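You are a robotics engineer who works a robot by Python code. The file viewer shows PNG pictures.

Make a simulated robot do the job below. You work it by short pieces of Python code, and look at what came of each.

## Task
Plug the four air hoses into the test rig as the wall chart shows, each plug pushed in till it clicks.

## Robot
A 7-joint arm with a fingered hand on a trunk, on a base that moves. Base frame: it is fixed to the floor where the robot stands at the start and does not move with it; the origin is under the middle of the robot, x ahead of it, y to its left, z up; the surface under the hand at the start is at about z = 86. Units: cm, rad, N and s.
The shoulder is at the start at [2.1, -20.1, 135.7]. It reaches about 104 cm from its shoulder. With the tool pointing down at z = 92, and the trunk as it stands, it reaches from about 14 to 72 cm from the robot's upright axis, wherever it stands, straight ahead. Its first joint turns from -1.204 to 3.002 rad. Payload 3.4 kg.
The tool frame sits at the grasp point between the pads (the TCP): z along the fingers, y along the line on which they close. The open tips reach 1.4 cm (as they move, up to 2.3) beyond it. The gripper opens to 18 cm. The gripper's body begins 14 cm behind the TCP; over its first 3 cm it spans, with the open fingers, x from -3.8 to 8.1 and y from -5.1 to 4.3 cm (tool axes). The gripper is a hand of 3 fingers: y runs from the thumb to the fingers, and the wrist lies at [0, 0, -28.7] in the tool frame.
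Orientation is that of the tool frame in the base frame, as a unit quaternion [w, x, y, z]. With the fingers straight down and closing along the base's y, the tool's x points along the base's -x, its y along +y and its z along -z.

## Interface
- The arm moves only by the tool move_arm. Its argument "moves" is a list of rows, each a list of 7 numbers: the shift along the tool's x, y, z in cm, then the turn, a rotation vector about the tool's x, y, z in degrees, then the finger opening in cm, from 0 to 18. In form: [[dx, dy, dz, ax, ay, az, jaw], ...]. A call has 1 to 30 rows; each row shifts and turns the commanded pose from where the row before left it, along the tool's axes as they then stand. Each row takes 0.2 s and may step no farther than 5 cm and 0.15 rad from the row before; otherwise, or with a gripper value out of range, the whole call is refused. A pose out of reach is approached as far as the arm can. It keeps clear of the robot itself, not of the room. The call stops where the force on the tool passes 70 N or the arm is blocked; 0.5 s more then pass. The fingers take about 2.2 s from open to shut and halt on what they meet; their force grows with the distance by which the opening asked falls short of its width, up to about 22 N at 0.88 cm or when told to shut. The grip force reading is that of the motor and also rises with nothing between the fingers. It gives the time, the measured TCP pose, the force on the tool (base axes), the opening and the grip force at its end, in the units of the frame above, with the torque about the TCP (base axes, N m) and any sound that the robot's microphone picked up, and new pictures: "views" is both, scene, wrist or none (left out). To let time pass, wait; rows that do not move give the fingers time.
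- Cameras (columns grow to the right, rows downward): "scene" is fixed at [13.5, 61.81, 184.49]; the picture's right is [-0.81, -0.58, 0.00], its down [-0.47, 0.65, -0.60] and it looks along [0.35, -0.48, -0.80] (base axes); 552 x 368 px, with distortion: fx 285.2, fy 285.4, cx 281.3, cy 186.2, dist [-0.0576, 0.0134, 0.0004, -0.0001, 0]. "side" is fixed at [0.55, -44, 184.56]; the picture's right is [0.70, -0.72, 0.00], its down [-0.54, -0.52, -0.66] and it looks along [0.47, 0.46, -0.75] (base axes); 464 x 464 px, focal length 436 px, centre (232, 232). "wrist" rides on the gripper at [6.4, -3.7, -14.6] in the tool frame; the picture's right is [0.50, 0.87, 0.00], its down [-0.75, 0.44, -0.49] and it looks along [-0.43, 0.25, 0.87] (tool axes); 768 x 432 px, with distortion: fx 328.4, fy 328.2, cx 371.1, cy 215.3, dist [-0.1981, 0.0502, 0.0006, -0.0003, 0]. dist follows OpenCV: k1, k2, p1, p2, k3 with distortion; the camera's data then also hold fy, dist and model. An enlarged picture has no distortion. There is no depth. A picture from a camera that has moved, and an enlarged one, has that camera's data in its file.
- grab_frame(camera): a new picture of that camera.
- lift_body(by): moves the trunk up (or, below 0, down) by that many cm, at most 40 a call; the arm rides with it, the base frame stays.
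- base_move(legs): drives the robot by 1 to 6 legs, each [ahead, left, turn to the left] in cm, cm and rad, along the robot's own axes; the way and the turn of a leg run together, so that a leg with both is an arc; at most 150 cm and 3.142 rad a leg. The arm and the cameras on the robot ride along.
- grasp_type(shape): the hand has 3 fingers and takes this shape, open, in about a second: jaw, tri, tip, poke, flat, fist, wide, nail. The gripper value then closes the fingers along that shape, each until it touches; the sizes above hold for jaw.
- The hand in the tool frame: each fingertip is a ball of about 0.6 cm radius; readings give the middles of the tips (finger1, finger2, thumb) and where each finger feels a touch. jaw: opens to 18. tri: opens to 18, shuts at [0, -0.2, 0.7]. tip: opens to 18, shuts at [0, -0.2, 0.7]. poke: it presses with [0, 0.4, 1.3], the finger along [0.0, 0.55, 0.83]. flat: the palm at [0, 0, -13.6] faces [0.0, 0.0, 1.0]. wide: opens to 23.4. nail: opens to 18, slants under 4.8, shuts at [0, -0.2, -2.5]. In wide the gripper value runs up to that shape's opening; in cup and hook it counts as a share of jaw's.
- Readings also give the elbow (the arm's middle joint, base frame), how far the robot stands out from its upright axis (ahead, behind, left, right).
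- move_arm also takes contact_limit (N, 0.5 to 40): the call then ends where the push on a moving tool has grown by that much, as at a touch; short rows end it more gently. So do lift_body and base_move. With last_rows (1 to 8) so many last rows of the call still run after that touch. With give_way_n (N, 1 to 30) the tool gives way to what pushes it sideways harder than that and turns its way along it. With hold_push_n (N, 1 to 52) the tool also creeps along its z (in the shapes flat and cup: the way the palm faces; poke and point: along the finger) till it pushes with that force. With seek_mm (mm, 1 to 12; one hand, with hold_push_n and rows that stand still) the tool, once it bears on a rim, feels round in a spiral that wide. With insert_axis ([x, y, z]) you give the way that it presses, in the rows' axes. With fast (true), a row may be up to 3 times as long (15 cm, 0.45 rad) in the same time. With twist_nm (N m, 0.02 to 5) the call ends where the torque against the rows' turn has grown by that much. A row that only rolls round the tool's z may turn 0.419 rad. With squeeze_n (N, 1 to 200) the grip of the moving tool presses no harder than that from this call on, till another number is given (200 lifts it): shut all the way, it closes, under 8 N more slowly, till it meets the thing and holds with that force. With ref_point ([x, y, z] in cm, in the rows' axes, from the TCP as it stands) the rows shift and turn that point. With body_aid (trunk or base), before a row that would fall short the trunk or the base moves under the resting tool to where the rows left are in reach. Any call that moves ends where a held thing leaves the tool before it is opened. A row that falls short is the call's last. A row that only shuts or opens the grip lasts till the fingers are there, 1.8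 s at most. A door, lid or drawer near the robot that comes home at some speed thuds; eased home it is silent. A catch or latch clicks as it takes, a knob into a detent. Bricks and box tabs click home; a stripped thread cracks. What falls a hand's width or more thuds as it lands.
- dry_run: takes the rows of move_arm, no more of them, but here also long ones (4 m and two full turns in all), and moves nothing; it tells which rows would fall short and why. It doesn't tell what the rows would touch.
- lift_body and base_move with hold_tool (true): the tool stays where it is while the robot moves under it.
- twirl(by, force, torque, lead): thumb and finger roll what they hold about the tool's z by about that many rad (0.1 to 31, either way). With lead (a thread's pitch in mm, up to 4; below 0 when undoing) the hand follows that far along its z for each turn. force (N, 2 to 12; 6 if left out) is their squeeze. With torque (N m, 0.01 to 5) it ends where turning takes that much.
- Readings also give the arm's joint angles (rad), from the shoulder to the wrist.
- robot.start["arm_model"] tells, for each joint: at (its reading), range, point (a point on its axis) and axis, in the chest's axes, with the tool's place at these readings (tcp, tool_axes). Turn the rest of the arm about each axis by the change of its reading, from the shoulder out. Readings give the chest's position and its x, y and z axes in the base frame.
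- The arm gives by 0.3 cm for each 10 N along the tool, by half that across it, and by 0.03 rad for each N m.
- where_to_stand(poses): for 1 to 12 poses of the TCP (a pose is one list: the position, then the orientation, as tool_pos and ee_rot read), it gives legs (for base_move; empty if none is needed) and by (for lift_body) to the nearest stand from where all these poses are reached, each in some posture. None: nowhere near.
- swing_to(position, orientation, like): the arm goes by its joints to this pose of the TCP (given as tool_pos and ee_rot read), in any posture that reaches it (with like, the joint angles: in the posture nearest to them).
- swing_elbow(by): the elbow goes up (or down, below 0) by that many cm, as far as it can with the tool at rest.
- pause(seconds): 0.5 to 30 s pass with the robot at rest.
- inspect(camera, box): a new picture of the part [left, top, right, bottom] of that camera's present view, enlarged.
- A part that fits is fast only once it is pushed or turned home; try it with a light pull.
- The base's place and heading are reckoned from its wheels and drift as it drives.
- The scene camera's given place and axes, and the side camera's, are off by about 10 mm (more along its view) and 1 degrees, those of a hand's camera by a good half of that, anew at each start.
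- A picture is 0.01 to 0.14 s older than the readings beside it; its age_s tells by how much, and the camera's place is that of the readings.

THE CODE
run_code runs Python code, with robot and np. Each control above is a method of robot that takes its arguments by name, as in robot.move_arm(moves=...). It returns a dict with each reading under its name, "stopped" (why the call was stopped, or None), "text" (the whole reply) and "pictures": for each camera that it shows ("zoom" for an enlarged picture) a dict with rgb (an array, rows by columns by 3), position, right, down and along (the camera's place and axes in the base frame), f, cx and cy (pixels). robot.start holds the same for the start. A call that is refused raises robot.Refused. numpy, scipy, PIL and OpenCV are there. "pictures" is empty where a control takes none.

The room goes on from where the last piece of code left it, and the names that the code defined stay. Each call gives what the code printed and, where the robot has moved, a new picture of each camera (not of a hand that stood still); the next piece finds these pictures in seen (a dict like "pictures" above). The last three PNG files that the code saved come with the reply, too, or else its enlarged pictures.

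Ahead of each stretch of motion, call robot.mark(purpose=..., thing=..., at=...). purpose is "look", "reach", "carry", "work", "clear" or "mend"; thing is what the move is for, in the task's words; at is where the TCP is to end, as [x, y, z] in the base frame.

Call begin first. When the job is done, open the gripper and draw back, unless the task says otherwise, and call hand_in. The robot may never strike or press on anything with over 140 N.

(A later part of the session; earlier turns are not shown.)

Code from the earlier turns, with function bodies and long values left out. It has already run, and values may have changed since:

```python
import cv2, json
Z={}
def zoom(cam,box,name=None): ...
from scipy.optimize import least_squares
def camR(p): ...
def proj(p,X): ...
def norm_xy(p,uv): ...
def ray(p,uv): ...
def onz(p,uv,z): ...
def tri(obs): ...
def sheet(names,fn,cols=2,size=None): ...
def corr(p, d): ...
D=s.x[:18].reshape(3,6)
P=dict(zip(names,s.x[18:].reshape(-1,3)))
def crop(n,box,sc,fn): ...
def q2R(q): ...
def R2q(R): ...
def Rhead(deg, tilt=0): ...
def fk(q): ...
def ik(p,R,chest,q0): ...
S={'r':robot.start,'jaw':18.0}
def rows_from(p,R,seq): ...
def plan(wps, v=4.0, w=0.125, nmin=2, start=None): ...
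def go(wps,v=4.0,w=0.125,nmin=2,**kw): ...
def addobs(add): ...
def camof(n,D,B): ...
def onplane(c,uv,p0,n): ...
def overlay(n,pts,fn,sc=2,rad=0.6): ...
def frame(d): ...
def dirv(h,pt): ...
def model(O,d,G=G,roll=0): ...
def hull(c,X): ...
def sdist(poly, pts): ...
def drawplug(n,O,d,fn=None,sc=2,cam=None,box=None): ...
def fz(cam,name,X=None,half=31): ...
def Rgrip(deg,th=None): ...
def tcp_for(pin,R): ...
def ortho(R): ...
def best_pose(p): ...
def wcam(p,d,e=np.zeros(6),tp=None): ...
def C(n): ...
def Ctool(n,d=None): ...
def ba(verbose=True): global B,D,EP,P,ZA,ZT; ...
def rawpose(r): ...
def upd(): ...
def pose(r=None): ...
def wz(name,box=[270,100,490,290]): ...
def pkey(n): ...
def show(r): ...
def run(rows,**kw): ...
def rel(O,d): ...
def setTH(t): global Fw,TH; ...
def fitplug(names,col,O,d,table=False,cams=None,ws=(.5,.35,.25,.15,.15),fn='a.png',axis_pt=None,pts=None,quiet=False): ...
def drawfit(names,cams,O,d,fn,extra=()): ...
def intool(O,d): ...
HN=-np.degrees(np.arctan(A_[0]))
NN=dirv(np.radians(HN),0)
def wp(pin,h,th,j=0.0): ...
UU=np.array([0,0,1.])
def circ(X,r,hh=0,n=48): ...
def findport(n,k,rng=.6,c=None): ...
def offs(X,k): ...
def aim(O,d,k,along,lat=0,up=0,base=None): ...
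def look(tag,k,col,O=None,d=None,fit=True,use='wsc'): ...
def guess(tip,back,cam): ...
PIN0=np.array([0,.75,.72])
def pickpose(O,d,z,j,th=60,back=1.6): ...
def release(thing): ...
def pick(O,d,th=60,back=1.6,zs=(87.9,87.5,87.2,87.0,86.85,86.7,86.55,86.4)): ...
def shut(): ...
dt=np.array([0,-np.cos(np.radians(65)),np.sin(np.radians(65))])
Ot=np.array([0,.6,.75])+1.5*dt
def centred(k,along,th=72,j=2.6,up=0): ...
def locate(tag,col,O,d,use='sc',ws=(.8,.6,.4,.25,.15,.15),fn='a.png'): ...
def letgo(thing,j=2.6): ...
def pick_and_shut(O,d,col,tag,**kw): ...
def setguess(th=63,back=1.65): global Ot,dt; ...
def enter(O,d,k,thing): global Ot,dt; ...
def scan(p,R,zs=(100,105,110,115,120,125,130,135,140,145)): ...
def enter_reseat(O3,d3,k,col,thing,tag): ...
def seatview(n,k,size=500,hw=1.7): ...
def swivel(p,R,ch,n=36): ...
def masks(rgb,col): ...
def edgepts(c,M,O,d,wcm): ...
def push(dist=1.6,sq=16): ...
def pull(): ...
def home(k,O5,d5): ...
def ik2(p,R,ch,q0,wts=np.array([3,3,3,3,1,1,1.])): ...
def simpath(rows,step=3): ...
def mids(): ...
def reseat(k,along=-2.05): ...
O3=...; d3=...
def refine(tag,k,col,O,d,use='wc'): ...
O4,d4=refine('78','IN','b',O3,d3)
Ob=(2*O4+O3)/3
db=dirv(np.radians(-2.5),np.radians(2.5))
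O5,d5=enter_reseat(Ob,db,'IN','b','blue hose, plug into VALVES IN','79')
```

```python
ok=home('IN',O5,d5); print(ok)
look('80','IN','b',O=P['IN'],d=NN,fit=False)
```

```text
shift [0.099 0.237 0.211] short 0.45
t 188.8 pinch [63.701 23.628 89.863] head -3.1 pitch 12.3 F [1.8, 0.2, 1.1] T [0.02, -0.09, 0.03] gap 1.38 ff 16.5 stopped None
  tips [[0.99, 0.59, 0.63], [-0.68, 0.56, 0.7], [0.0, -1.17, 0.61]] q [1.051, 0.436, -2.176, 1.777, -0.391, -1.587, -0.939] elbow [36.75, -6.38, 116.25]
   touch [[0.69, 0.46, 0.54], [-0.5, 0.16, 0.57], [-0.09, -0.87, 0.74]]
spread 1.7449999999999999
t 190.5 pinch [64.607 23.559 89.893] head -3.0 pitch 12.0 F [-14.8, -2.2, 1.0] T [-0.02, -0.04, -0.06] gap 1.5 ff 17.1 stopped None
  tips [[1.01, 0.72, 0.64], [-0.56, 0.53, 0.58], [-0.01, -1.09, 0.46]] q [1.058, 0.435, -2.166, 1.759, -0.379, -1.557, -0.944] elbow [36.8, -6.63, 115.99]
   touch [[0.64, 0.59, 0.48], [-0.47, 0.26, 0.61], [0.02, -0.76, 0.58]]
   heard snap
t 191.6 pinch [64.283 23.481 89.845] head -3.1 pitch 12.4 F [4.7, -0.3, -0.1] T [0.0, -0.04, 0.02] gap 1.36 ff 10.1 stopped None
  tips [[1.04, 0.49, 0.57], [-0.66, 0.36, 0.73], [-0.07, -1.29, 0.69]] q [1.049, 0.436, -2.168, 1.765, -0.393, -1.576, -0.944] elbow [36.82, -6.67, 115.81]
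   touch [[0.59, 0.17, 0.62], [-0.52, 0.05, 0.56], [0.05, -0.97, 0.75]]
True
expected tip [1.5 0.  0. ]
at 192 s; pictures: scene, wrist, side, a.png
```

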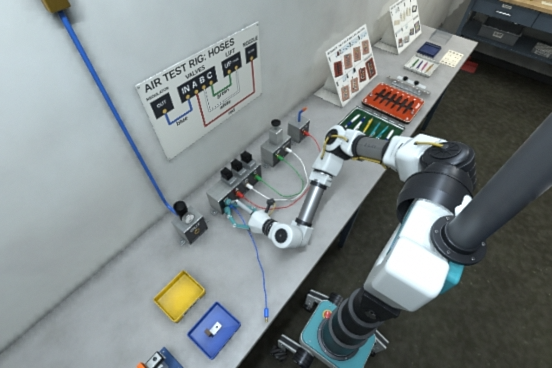

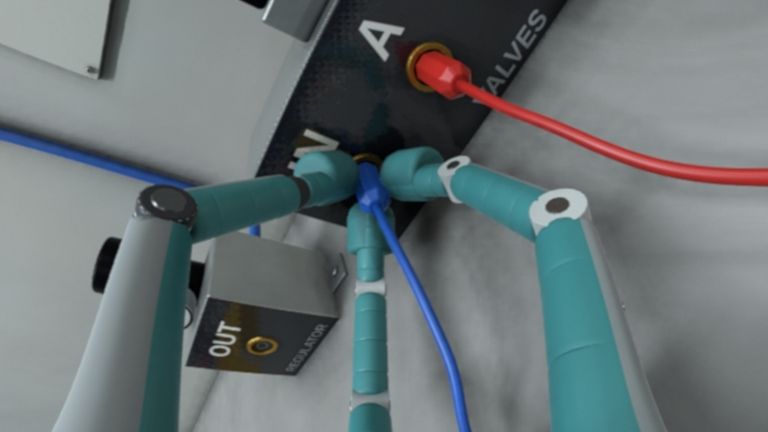

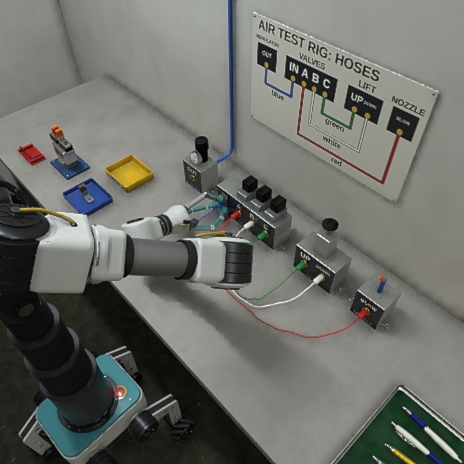

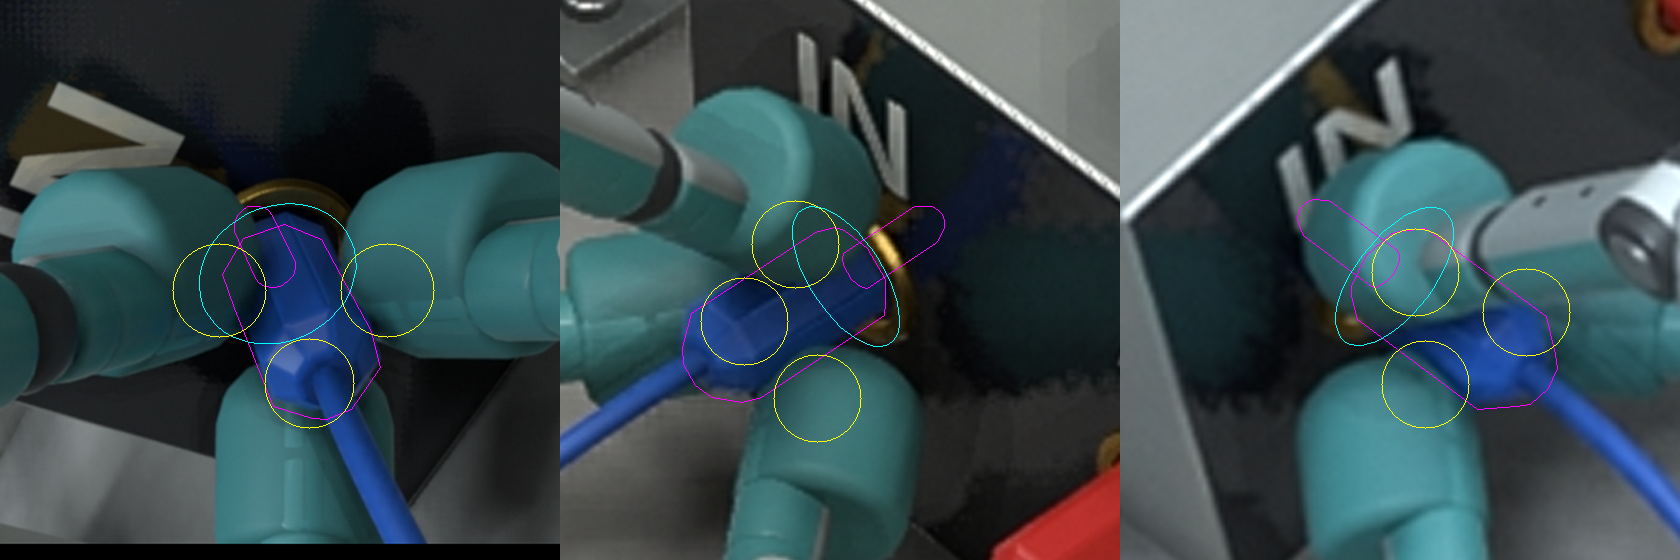

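```python
r=robot.inspect(camera='scene',box=[236,284,296,344])
from PIL import Image
Image.fromarray(r['pictures']['zoom']['rgb']).save('a.png'); print(r['pictures']['zoom']['rgb'].shape)
r=robot.inspect(camera='scene',box=[170,180,350,360])
Image.fromarray(r['pictures']['zoom']['rgb']).save('b.png')
```

```text
(372, 552, 3)
at 192 s; pictures: a.png, b.png
```

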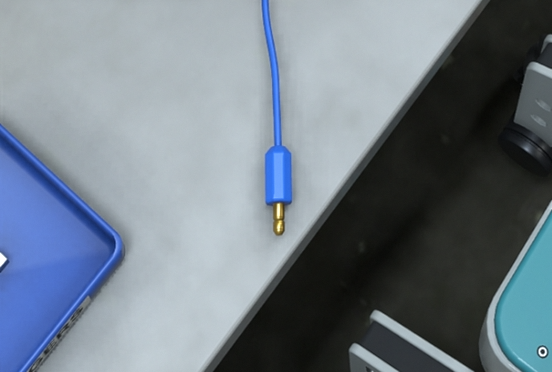

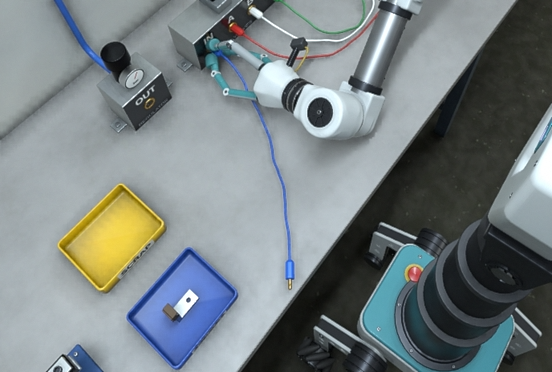

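```python
z=zoom('scene',[236,284,296,344],'t81'); cam=C('t81') if False else corr(z,D[1])
O,d=guess((279,235),(278,147),cam); print(O,d,np.degrees(np.arctan2(d[1],d[0])))
O,d=locate('81','b',O,d,use='sc')
# bench edge & tray corner
for uv in [(490,0),(350,176),(205,370)]: print('edge',onz(cam,uv,86.05))
print('tray',onz(cam,(124,252),88.5),onz(cam,(0,125),88.5))
for uv in [(277,140),(275,80),(266,20)]: print('hose',onz(cam,uv,86.4))
cam2=corr(zoom('scene',[170,180,350,360]),D[1])
for uv in [(287,220),(283,185),(270,145),(255,105)]: print('hose',onz(cam2,uv,86.4))
```

```text
[28.725 46.737 86.812] [-0.619  0.786  0.   ] 128.22831148151982
plug face [28.789 46.704 86.812] tip [27.862 47.883 86.812] head 128.2 pitch -0.0 n [[0, 0], [68, 35]] rms 0.5
edge [25.651 31.125 86.05 ]
edge [26.587 43.309 86.05 ]
edge [27.122 54.919 86.05 ]
tray [33.441 53.376 88.5  ] [42.727 52.547 88.5  ]
hose [30.79  44.212 86.4  ]
hose [32.777 41.808 86.4  ]
hose [35.163 39.535 86.4  ]
hose [34.732 39.71  86.4  ]
hose [38.909 35.429 86.4  ]
hose [45.299 31.026 86.4  ]
hose [52.574 26.443 86.4  ]
at 192 s; pictures: a.png
```

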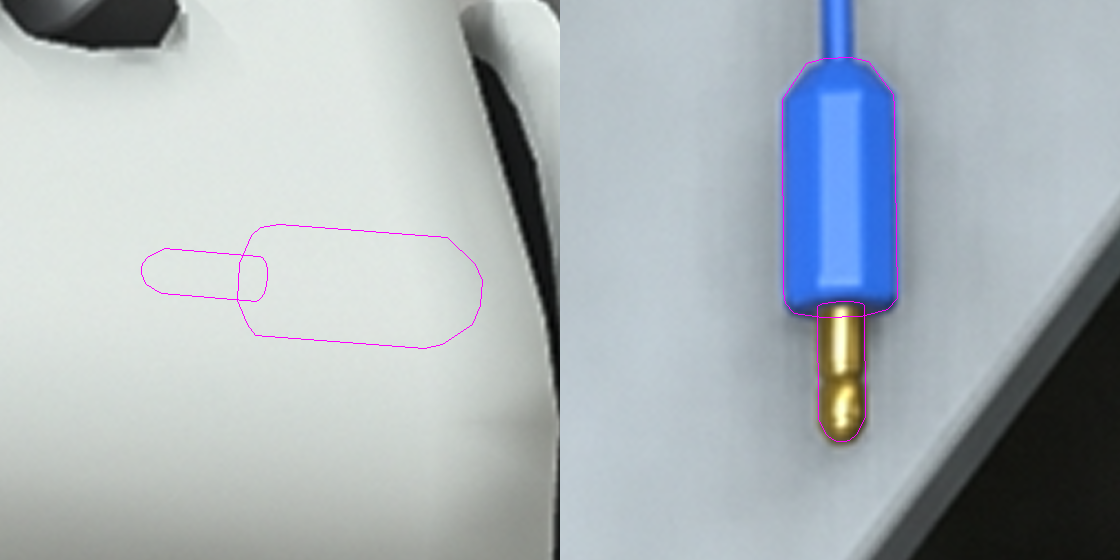

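```python
hv=pickpose(O,d,88.6,2.8)
p,R=pose(); w0=[(p-NN*1.5+UU*1.3,R,2.8),(p-NN*3.5+UU*4,R,2.8)]
mids=[wp((54.5,30,96),17,64,2.8),wp((44,39.5,96),65,60,2.8),wp((34,44,92.5),112,60,2.8)]
rows=plan(w0+mids+[hv],v=4.0,w=.115); print(len(rows))
print(robot.dry_run(moves=rows[:30])['text'])
simpath(rows)
print(robot.start['arm_model'])
```

```text
24
every row is in reach
fingertips at the last pose, as now bent (base frame): [[30.2, 46.2, 89.0], [28.7, 45.3, 89.1], [28.8, 46.4, 90.5]]
0 [ 1.046  0.451 -2.171  1.804 -0.403 -1.591 -0.944] 0.0 elbow [ 36.426  -7.052 116.481] wrist [ 35.326  25.039 100.104]
3 [ 1.082  0.556 -2.166  2.087 -0.446 -1.56  -1.116] 0.0 elbow [ 35.631 -10.685 118.423] wrist [ 30.434  23.045 106.897]
6 [ 1.113  0.629 -2.18   2.199 -0.489 -1.286 -1.271] 0.0 elbow [ 34.868 -13.127 119.938] wrist [ 28.867  20.857 109.69 ]
9 [ 1.155  0.709 -2.191  2.211 -0.555 -0.919 -1.388] 0.0 elbow [ 33.88  -15.696 121.842] wrist [ 29.903  18.177 110.427]
12 [ 1.21   0.753 -2.174  2.171 -0.555 -0.518 -1.504] 0.0 elbow [ 33.677 -16.999 123.793] wrist [ 33.05   16.657 111.129]
15 [ 1.218  0.749 -2.117  2.062 -0.575 -0.11  -1.61 ] 0.0 elbow [ 33.987 -16.791 124.085] wrist [ 37.148  16.374 110.562]
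18 [ 1.227  0.658 -2.103  1.913 -0.497  0.24  -1.803] 0.0 elbow [ 36.077 -13.953 123.678] wrist [ 41.551  18.383 108.843]
21 [ 1.224  0.486 -2.124  1.717 -0.492  0.539 -1.926] 0.0 elbow [ 38.998  -8.176 122.433] wrist [ 44.713  23.262 105.853]
23 [ 1.207  0.405 -2.139  1.627 -0.493  0.637 -1.979] 0.0 elbow [ 39.793  -5.306 121.394] wrist [ 45.315  25.708 103.976]
max step 0.13802540701622776
{'at': [1.26746, 1.45997, -1.09432, 2.20959, 1.64218, -1.73172, -0.82449], 'range': [[-1.15192, 2.96706], [-0.40143, 2.56563], [-2.56563, 2.56563], [0.03491, 2.51327], [-2.86234, 2.86234], [-2.00713, 2.00713], [-3.00197, 3.00197]], 'point': [[1.77, -11.81, 0.13], [1.77, -19.3, 0.17], [2.99, -30.78, -0.14], [8.98, -57.24, -0.31], [19.35, -51.97, 1.74], [41.33, -40.6, 5.6], [41.36, -40.66, 0.1]], 'axis': [[0.0, -1.0, 0.0058], [-0.2971, -0.0056, -0.9548], [0.1056, -0.994, -0.0271], [-0.1712, -0.045, 0.9842], [0.7235, 0.6723, 0.1566], [0.6793, -0.7338, 0.0122], [0.0056, -0.0114, -0.9999]], 'slides': [False, False, False, False, False, False, False], 'tcp': [41.49, -40.92, -23.12], 'tool_axes': [[-1.0, -0.0005, -0.0056], [-0.0005, 0.9999, -0.0114], [0.0056, -0.0114, -0.9999]]}
at 192 s; pictures: scene, wrist, side
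```

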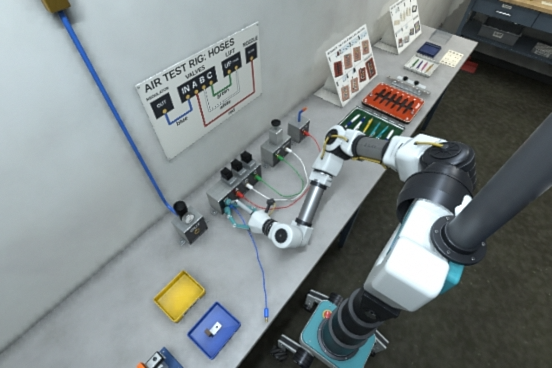

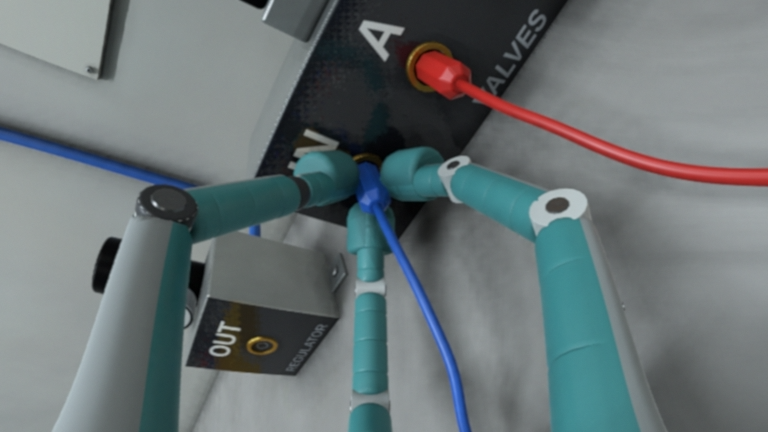

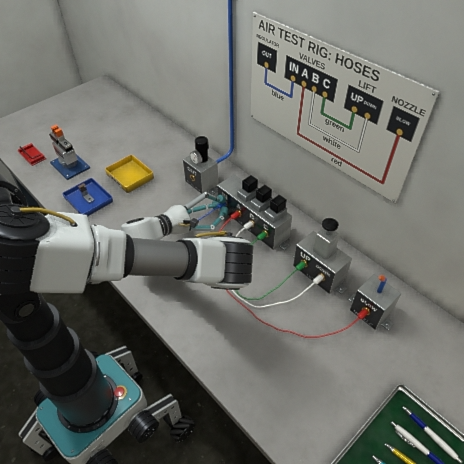

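```python
w0=letgo('blue hose, plug in VALVES IN')
rows=plan(w0+mids+[hv],v=4.0,w=.115)
robot.mark(purpose='reach',thing='blue hose, second plug',at=[float(x) for x in pickpose(O,d,86.8,2.8)[0]])
r=run(rows)
O,d=locate('82','b',O,d,use='w',ws=(.6,.5,.35,.25,.15,.15)); rel(O,d)
```

```text
t 193.8 pinch [64.386 23.453 89.813] head -3.1 pitch 12.2 F [-0.3, 0.4, -0.6] T [-0.01, -0.02, 0.01] gap 2.66 ff 0.1 stopped None
  tips [[1.59, 0.86, 0.73], [-1.65, 0.88, 0.64], [-0.01, -1.87, 0.66]] q [1.049, 0.438, -2.166, 1.765, -0.391, -1.569, -0.944] elbow [36.56, -6.65, 115.87]
   mean force [-0.03, -0.1, 0.22]
t 199.0 pinch [29.296 46.048 88.661] head 128.2 pitch -0.1 F [0.6, -0.2, -0.8] T [-0.02, 0.03, 0.02] gap 2.88 ff 0.1 stopped None
  tips [[1.59, 0.97, 0.66], [-1.7, 1.0, 0.71], [0.05, -2.02, 0.66]] q [1.127, 0.421, -2.012, 1.602, -0.682, 0.684, -1.831] elbow [38.35, -5.54, 118.77]
plug face [28.881 46.778 86.812] tip [27.944 47.949 86.812] head 128.6 pitch -0.0 n [[51, 17]] rms 0.61
   f1 along/left/up [-1.155 -1.456  1.487]
   f2 along/left/up [-1.102  1.834  1.437]
   th along/left/up [0.357 0.072 4.073]
at 199 s; pictures: scene, wrist, side, a.png
```

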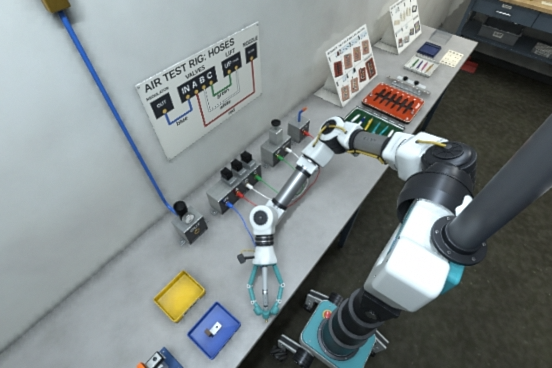

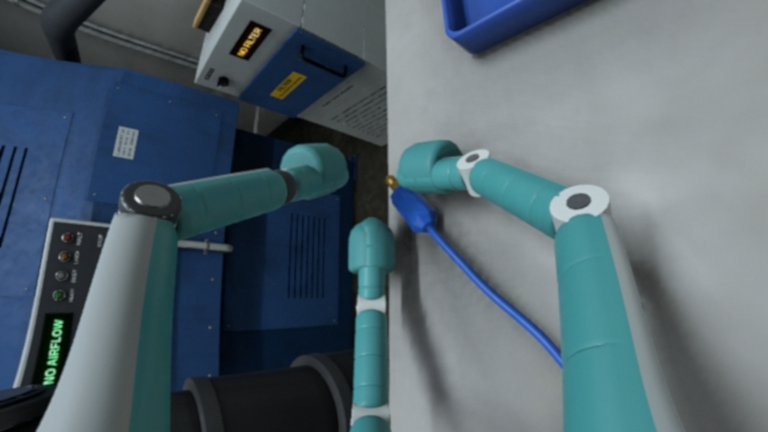

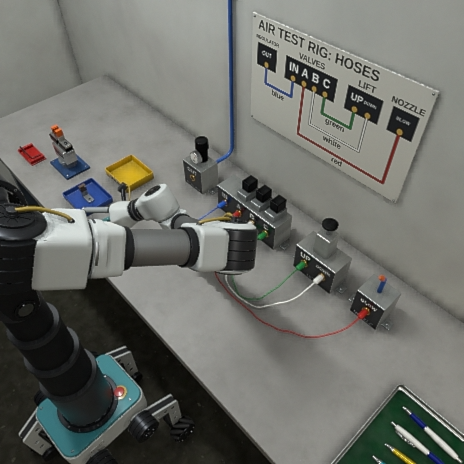

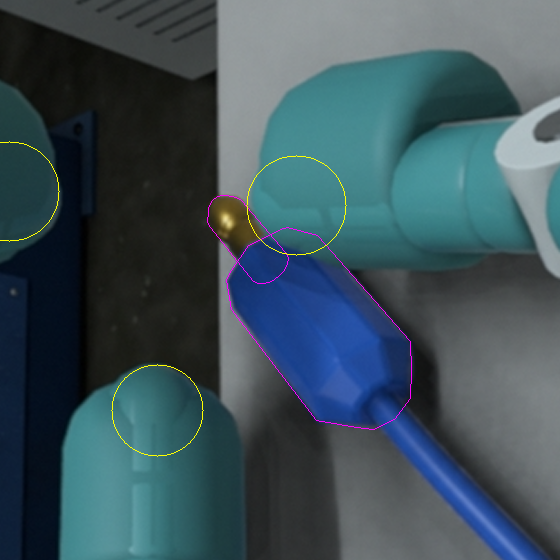

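```python
print(PIN0, pose()[0], hv[0], pose()[0]+pose()[1]@PIN0, O-1.6*d)
```

```text
[0.   0.75 0.72] [29.542 45.735 89.47 ] [29.932 45.251 89.61 ] [29.389 45.929 88.46 ] [29.88  45.528 86.812]
at 199 s; pictures: none, as the robot has not moved
```

```python
O1,d1,ok=pick_and_shut(O,d,'b','83',zs=(88.0,87.55,87.2,87.0,86.85,86.7,86.55,86.4,86.3))
```

```text
t 201.4 pinch [29.713 45.404 86.967] head 128.6 pitch -0.0 F [0.4, 0.0, 2.5] T [-0.03, 0.02, -0.04] gap 2.28 ff 0.0 stopped stopped in row 9: the force on the tool changed by as much as was asked; the commanded pose now lies on the row's line, as far along as the tool got
  tips [[1.49, 0.84, 0.7], [-1.6, 0.72, 0.68], [-0.08, -1.81, 0.73]] q [1.093, 0.415, -2.002, 1.548, -0.679, 0.717, -1.873] elbow [37.7, -5.57, 117.73]
   touch [[2.17, 1.54, 0.67], [-2.28, 1.71, 0.69], None]
plug face [28.836 46.619 86.812] tip [27.878 47.774 86.813] head 129.7 pitch 0.0 n [[51, 16]] rms 0.63
   f1 along/left/up [-1.736 -1.386 -0.115]
   f2 along/left/up [-1.637  1.703  0.004]
   th along/left/up [-0.355  0.156  2.166]
t 202.6 pinch [29.643 45.339 86.828] head 128.7 pitch -0.0 F [-1.1, 0.2, -0.2] T [0.02, 0.0, 0.04] gap 0.58 ff 4.0 stopped None
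  tips [[1.11, 0.47, 0.89], [-1.23, 0.54, 0.69], [-0.02, -0.55, 0.75]] q [1.089, 0.417, -2.002, 1.546, -0.681, 0.717, -1.876] elbow [37.74, -5.8, 117.73]
   mean force [-0.29, 0.57, 1.26]
   touch [[0.62, 0.53, 0.8], [-0.83, 0.49, 0.78], [0.06, -0.17, 0.88]]
ok True
at 203 s; pictures: scene, wrist, side, b.png
```

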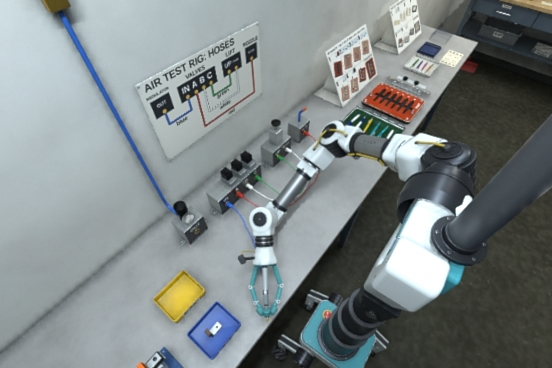

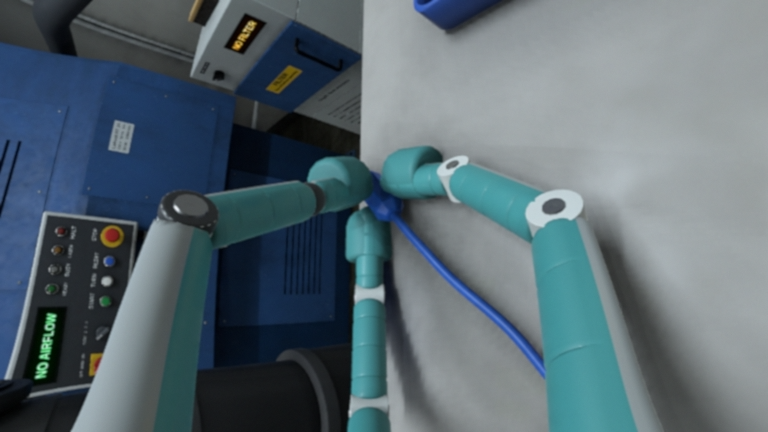

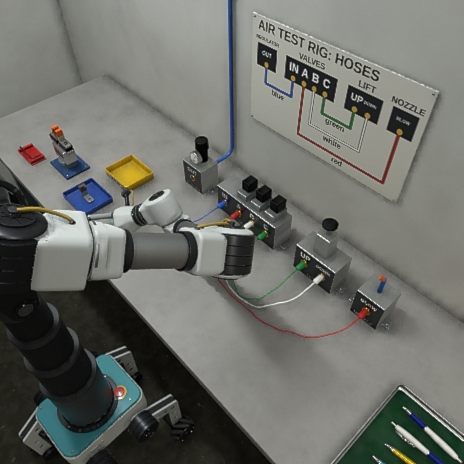

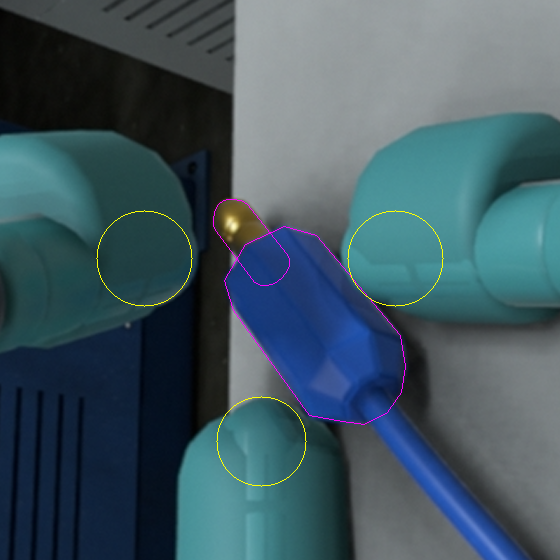

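```python
p_,R_=pose()
W=[(p_+[0.5,-0.2,2.4],R_,0.0), wp((36,45.5,91.5),108,61), wp((46,43.5,92),62,63), wp((54.5,40.5,91.5),20,65), wp(P['OUT']-NN*5.6+[0,0,.2],HN,65)]
rows=plan(W,v=3.0,w=.11); print(len(rows))
print(robot.dry_run(moves=rows[:30])['text'])
simpath(rows)
```

```text
24
every row is in reach
fingertips at the last pose, as now bent (base frame): [[60.9, 37.9, 90.7], [60.9, 40.2, 90.8], [61.3, 39.0, 91.8]]
0 [ 1.1    0.43  -1.994  1.567 -0.677  0.732 -1.872] 0.0 elbow [ 37.919  -6.093 118.355] wrist [ 45.635  25.53  103.198]
3 [ 1.118  0.54  -1.967  1.702 -0.66   0.53  -1.761] 0.0 elbow [ 36.76   -9.943 119.744] wrist [ 44.631  22.308 106.043]
6 [ 1.076  0.628 -1.96   1.817 -0.642  0.213 -1.676] 0.0 elbow [ 34.623 -12.915 119.314] wrist [ 41.555  19.814 106.231]
9 [ 1.035  0.669 -1.983  1.921 -0.68  -0.153 -1.543] 0.0 elbow [ 33.141 -14.255 118.554] wrist [ 37.234  19.163 106.079]
12 [ 0.993  0.635 -2.018  1.995 -0.627 -0.563 -1.49 ] 0.0 elbow [ 32.9   -13.21  116.974] wrist [ 33.262  20.929 105.775]
15 [ 0.938  0.532 -2.024  2.003 -0.572 -0.973 -1.424] 0.0 elbow [ 33.351  -9.762 114.348] wrist [ 30.247  24.878 105.22 ]
18 [ 0.898  0.381 -2.003  1.927 -0.482 -1.33  -1.334] 0.0 elbow [ 34.217  -4.335 111.943] wrist [ 29.462  30.57  104.511]
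21 [ 0.898  0.203 -1.956  1.751 -0.318 -1.588 -1.225] 0.0 elbow [ 35.461   2.423 111.085] wrist [ 32.374  37.665 103.937]
23 [ 0.907  0.134 -1.938  1.657 -0.243 -1.652 -1.178] 0.0 elbow [ 35.908   5.098 111.224] wrist [ 34.372  40.401 103.673]
max step 0.13898654556808898
at 203 s; pictures: scene, wrist, side
```

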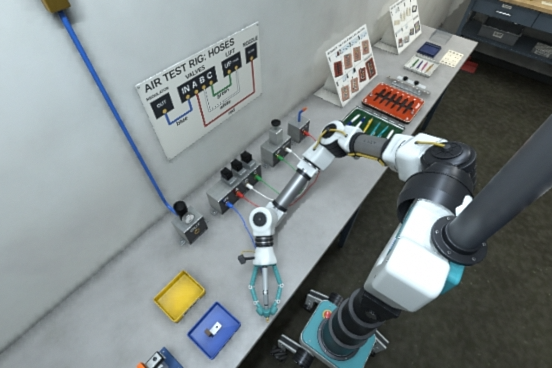

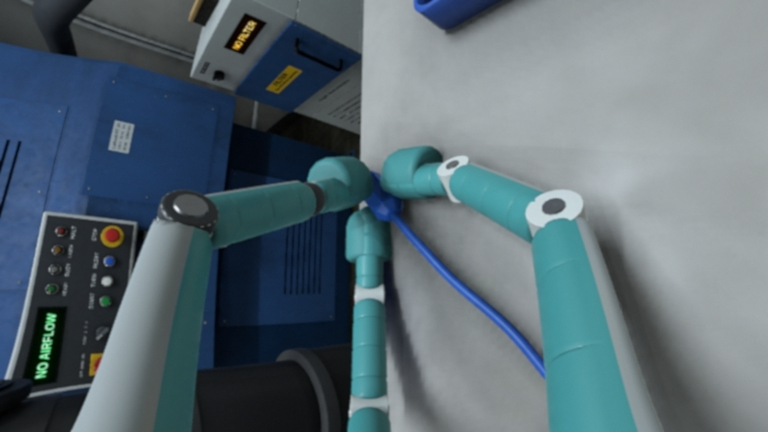

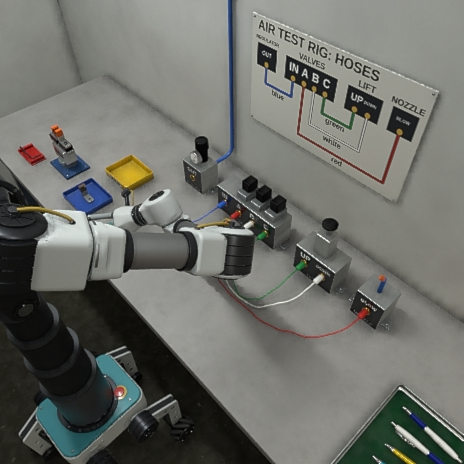

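```python
robot.mark(purpose='carry',thing='blue hose, plug to REGULATOR OUT',at=[float(x) for x in W[-1][0]])
r=run(rows,squeeze_n=6)
setguess(65,1.65)
O3,d3=look('84','OUT','b')
```

```text
t 207.8 pinch [60.902 38.901 90.747] head -3.1 pitch 4.9 F [-0.1, 0.0, -0.5] T [0.03, -0.02, -0.01] gap 0.55 ff 5.5 stopped None
  tips [[1.08, 0.54, 0.78], [-1.08, 0.64, 0.68], [0.05, -0.44, 0.61]] q [0.733, 0.147, -1.733, 1.621, -0.414, -1.6, -1.356] elbow [31.5, 4.69, 106.55]
   touch [[0.61, 0.65, 0.63], [-0.79, 0.6, 0.85], [0.0, 0.01, 0.76]]
expected tip [-2.453 -0.201  0.087]
plug face [62.213 38.76  90.94 ] tip [63.696 38.609 91.108] head -5.8 pitch 6.4 n [[15, 0], [13, 29], [6, 0]] rms 0.9
fitted tip [-2.72  -0.341  0.551] face [-4.208 -0.263  0.382]
   f1 along/left/up [-1.277 -1.071 -0.102]
   f2 along/left/up [-1.515  1.081 -0.118]
   th along/left/up [-0.957 -0.032  0.83 ]
at 208 s; pictures: scene, wrist, side, a.png
```

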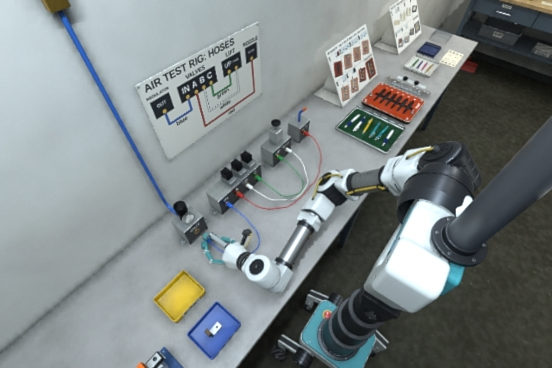

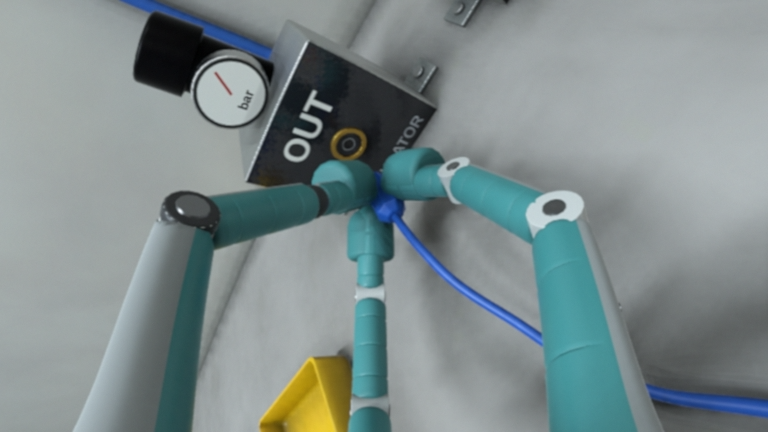

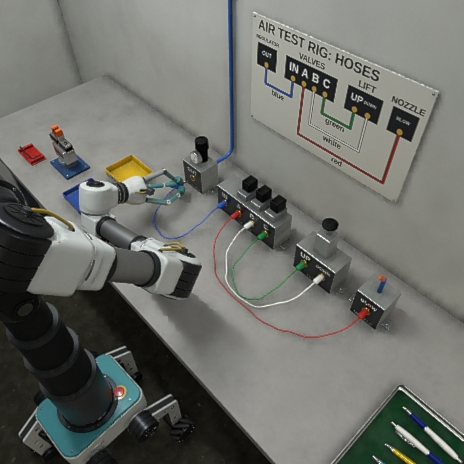

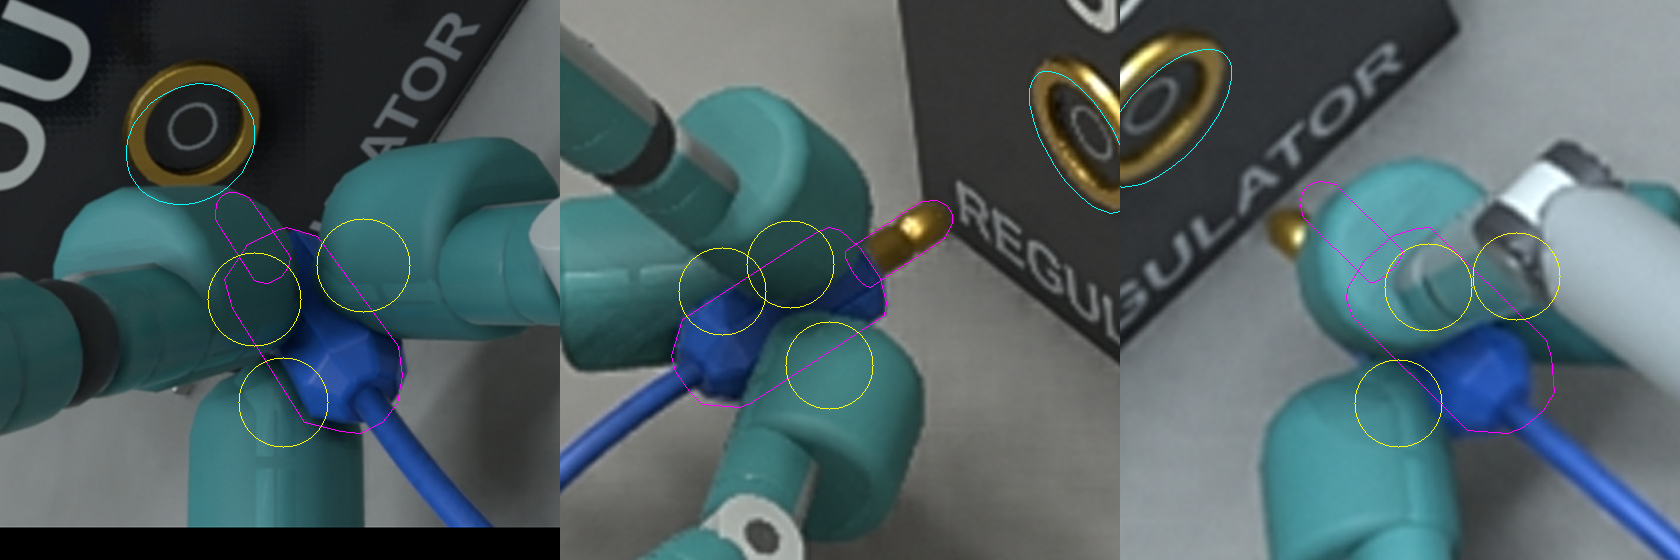

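```python
p,R=pose()
Og=p+R@Ot; dg=R@dt
Oa,da=fitplug(['w84','s84','c84'],'b',Og,dg,ws=(.5,.4,.3,.25,.2,.15,.15),fn='a.png'); print(offs(Oa+1.5*da,'OUT')); rel(Oa,da)
fz('side','s85',P['OUT']-NN*2.5); fz('scene','c85',P['OUT']-NN*2.5)
im1=cv2.resize(Z['s85']['rgb'],None,fx=2,fy=2,interpolation=cv2.INTER_CUBIC); im2=cv2.resize(Z['c85']['rgb'],None,fx=2,fy=2,interpolation=cv2.INTER_CUBIC)
Image.fromarray(im1).save('b.png'); Image.fromarray(im2).save('c.png'); print(im1.shape,im2.shape)
```

```text
plug face [62.475 39.066 90.58 ] tip [63.972 39.027 90.664] head -1.5 pitch 3.2 n [[12, 0], [13, 29], [11, 17]] rms 0.89
[-2.464  0.091  0.106]
   f1 along/left/up [-1.58  -1.285  0.205]
   f2 along/left/up [-1.654  0.878  0.167]
   th along/left/up [-1.235 -0.266  1.149]
(928, 928, 3) (744, 1104, 3)
at 208 s; pictures: a.png, b.png, c.png
```

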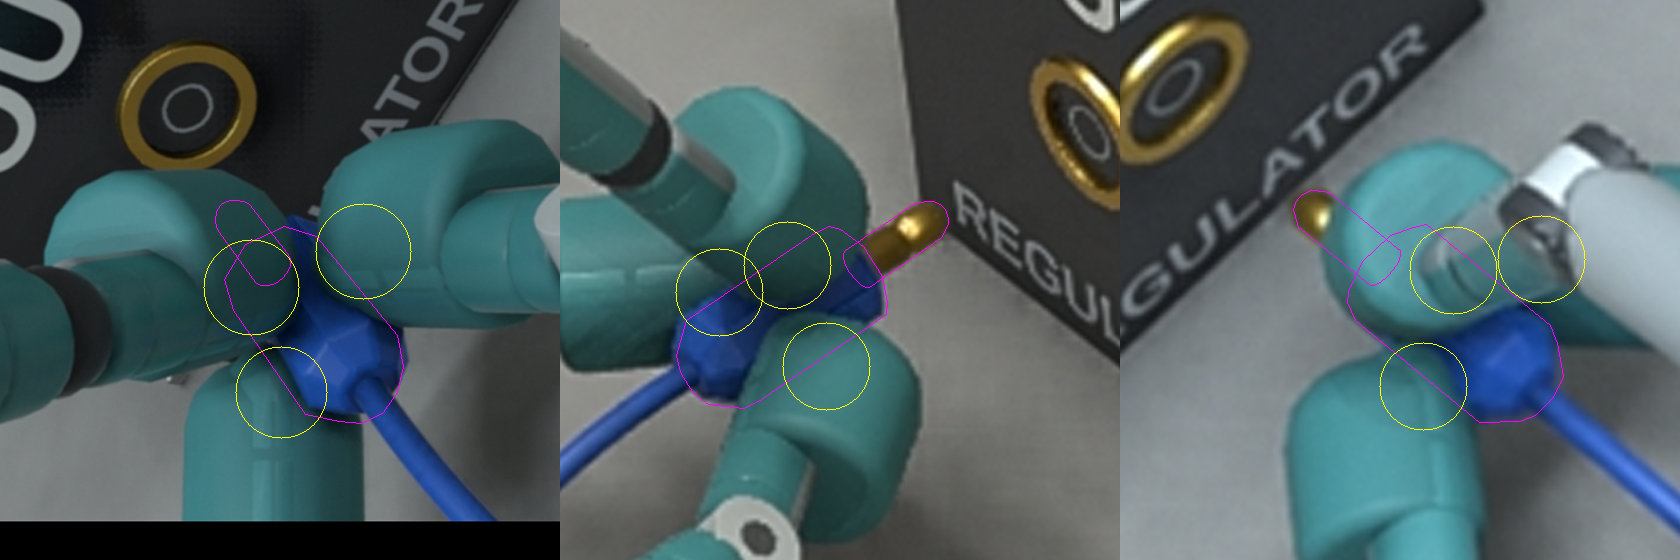

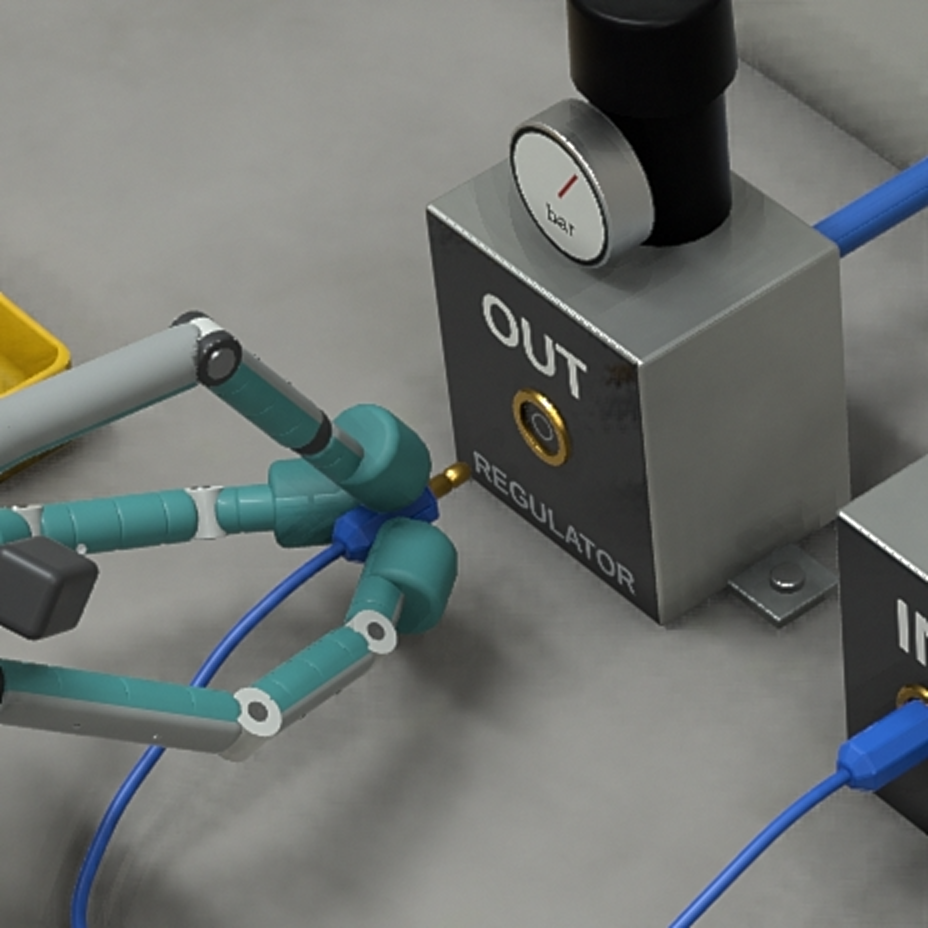

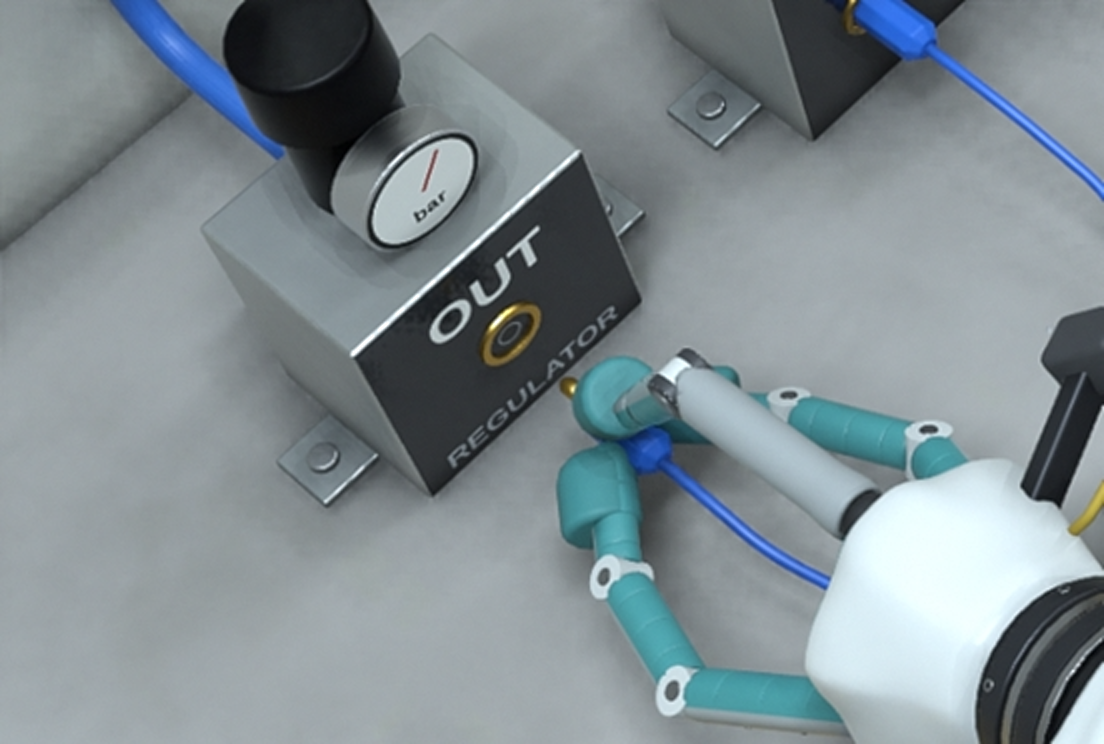

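```python
for n in ['s85','c85','w84']:
    uv,o,sc_=findport(n,'OUT'); c=C(n); print(n,o/(c['f']/np.linalg.norm(P['OUT']-c['position'])),sc_)
Ob,db=fitplug(['s85','c85'],'b',Oa,da,ws=(.25,.2,.15,.15),fn=None); print(offs(Ob+1.5*db,'OUT'))
Oc,dc=refine('84','OUT','b',Oa,da,use='wsc')
```

```text
s85 [ 0.014 -0.041] 19.6751972168023
c85 [-0.081 -0.048] 18.21862232880647
w84 [ 0.079 -0.225] 38.575039905356896
plug face [62.458 39.077 90.617] tip [63.956 39.018 90.653] head -2.3 pitch 1.3 n [[14, 29], [10, 17]] rms 0.51
[-2.48   0.081  0.095]
port in wrist [  3.552 -10.117] 38.575039905356896
tip [-2.479  0.068  0.107] head -2.9793330810993983 pitch 2.085747826927878 pose offset [ 0.012  0.218 -0.02 ]
at 208 s; pictures: a.png
```

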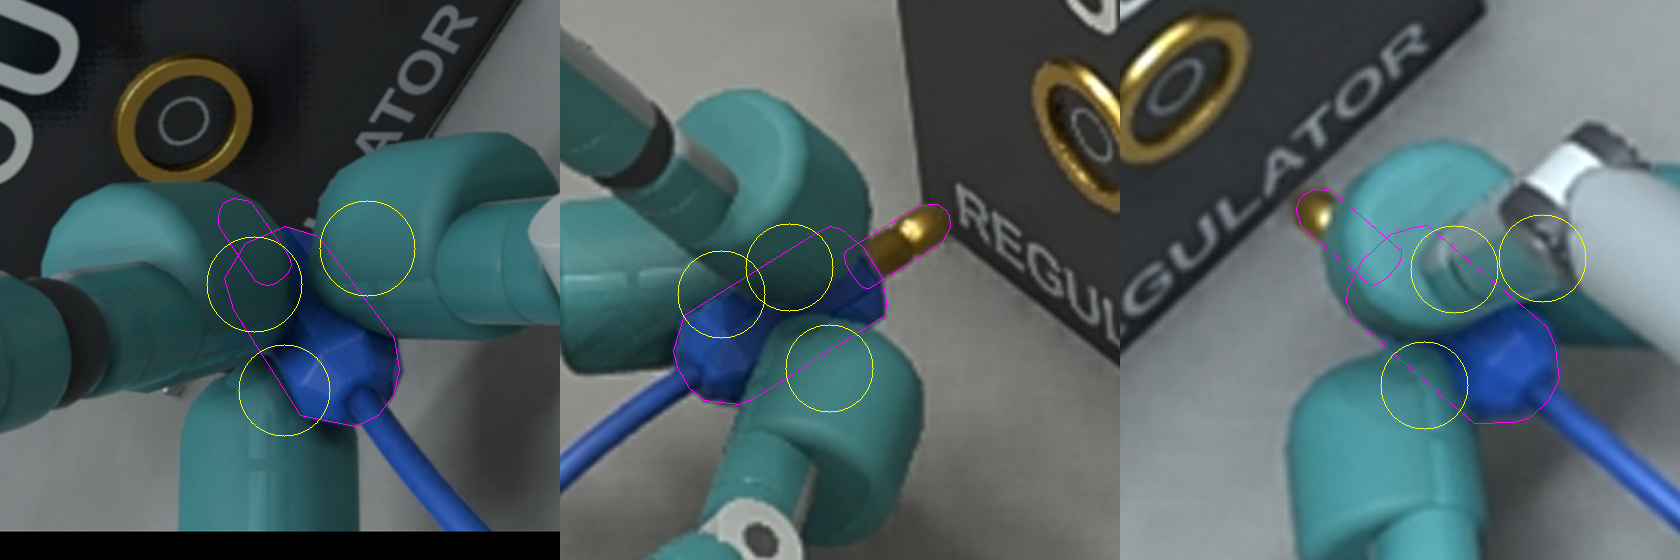

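```python
r,e=enter(Oc,dc,'OUT','blue hose, plug into REGULATOR OUT')
if e[0]>.7 and r['contact_force'][0]>-7.5:
    Pk=P['OUT'].copy(); P['OUT']=Pk-np.array([0,.12,0]); r=reseat('OUT',-2.05); P['OUT']=Pk
    O5,d5=look('86','OUT','b',O=P['OUT']-NN*.5,d=NN,fit=True)
else:
    print('NOT ENTERED'); look('86','OUT','b',fit=False)
```

```text
t 210.2 pinch [64.376 38.692 90.803] head -2.6 pitch 2.6 F [-5.0, 0.0, 1.5] T [-0.01, 0.03, -0.05] gap 0.44 ff 5.6 stopped None
  tips [[0.99, 0.73, 0.72], [-1.08, 0.64, 0.68], [-0.02, -0.4, 0.66]] q [0.771, 0.152, -1.688, 1.58, -0.337, -1.518, -1.389] elbow [32.83, 4.75, 107.72]
   touch [[0.59, 0.69, 0.83], [-0.85, 0.63, 0.72], [-0.06, -0.07, 0.96]]
tip now [0.994 0.059 0.044]
t 213.6 pinch [64.311 38.86  89.795] head -3.0 pitch 12.2 F [0.0, 0.1, -0.5] T [-0.02, -0.05, -0.03] gap 2.57 ff 0.0 stopped None
  tips [[1.6, 1.02, 0.77], [-1.64, 1.04, 0.67], [-0.01, -1.72, 0.73]] q [0.738, 0.124, -1.772, 1.449, -0.527, -1.513, -1.258] elbow [31.73, 5.23, 106.7]
expected tip [ 1. -0.  0.]
plug face [65.883 38.744 90.551] tip [67.374 38.615 90.657] head -5.0 pitch 4.0 n [[48, 0], [31, 3], [21, 0]] rms 0.97
fitted tip [ 0.953 -0.153  0.099] face [-0.542 -0.097 -0.006]
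   f1 along/left/up [-1.746 -1.624 -1.137]
   f2 along/left/up [-1.955  1.61  -1.112]
   th along/left/up [-0.818  0.013  1.425]
at 214 s; pictures: scene, wrist, side, a.png
```

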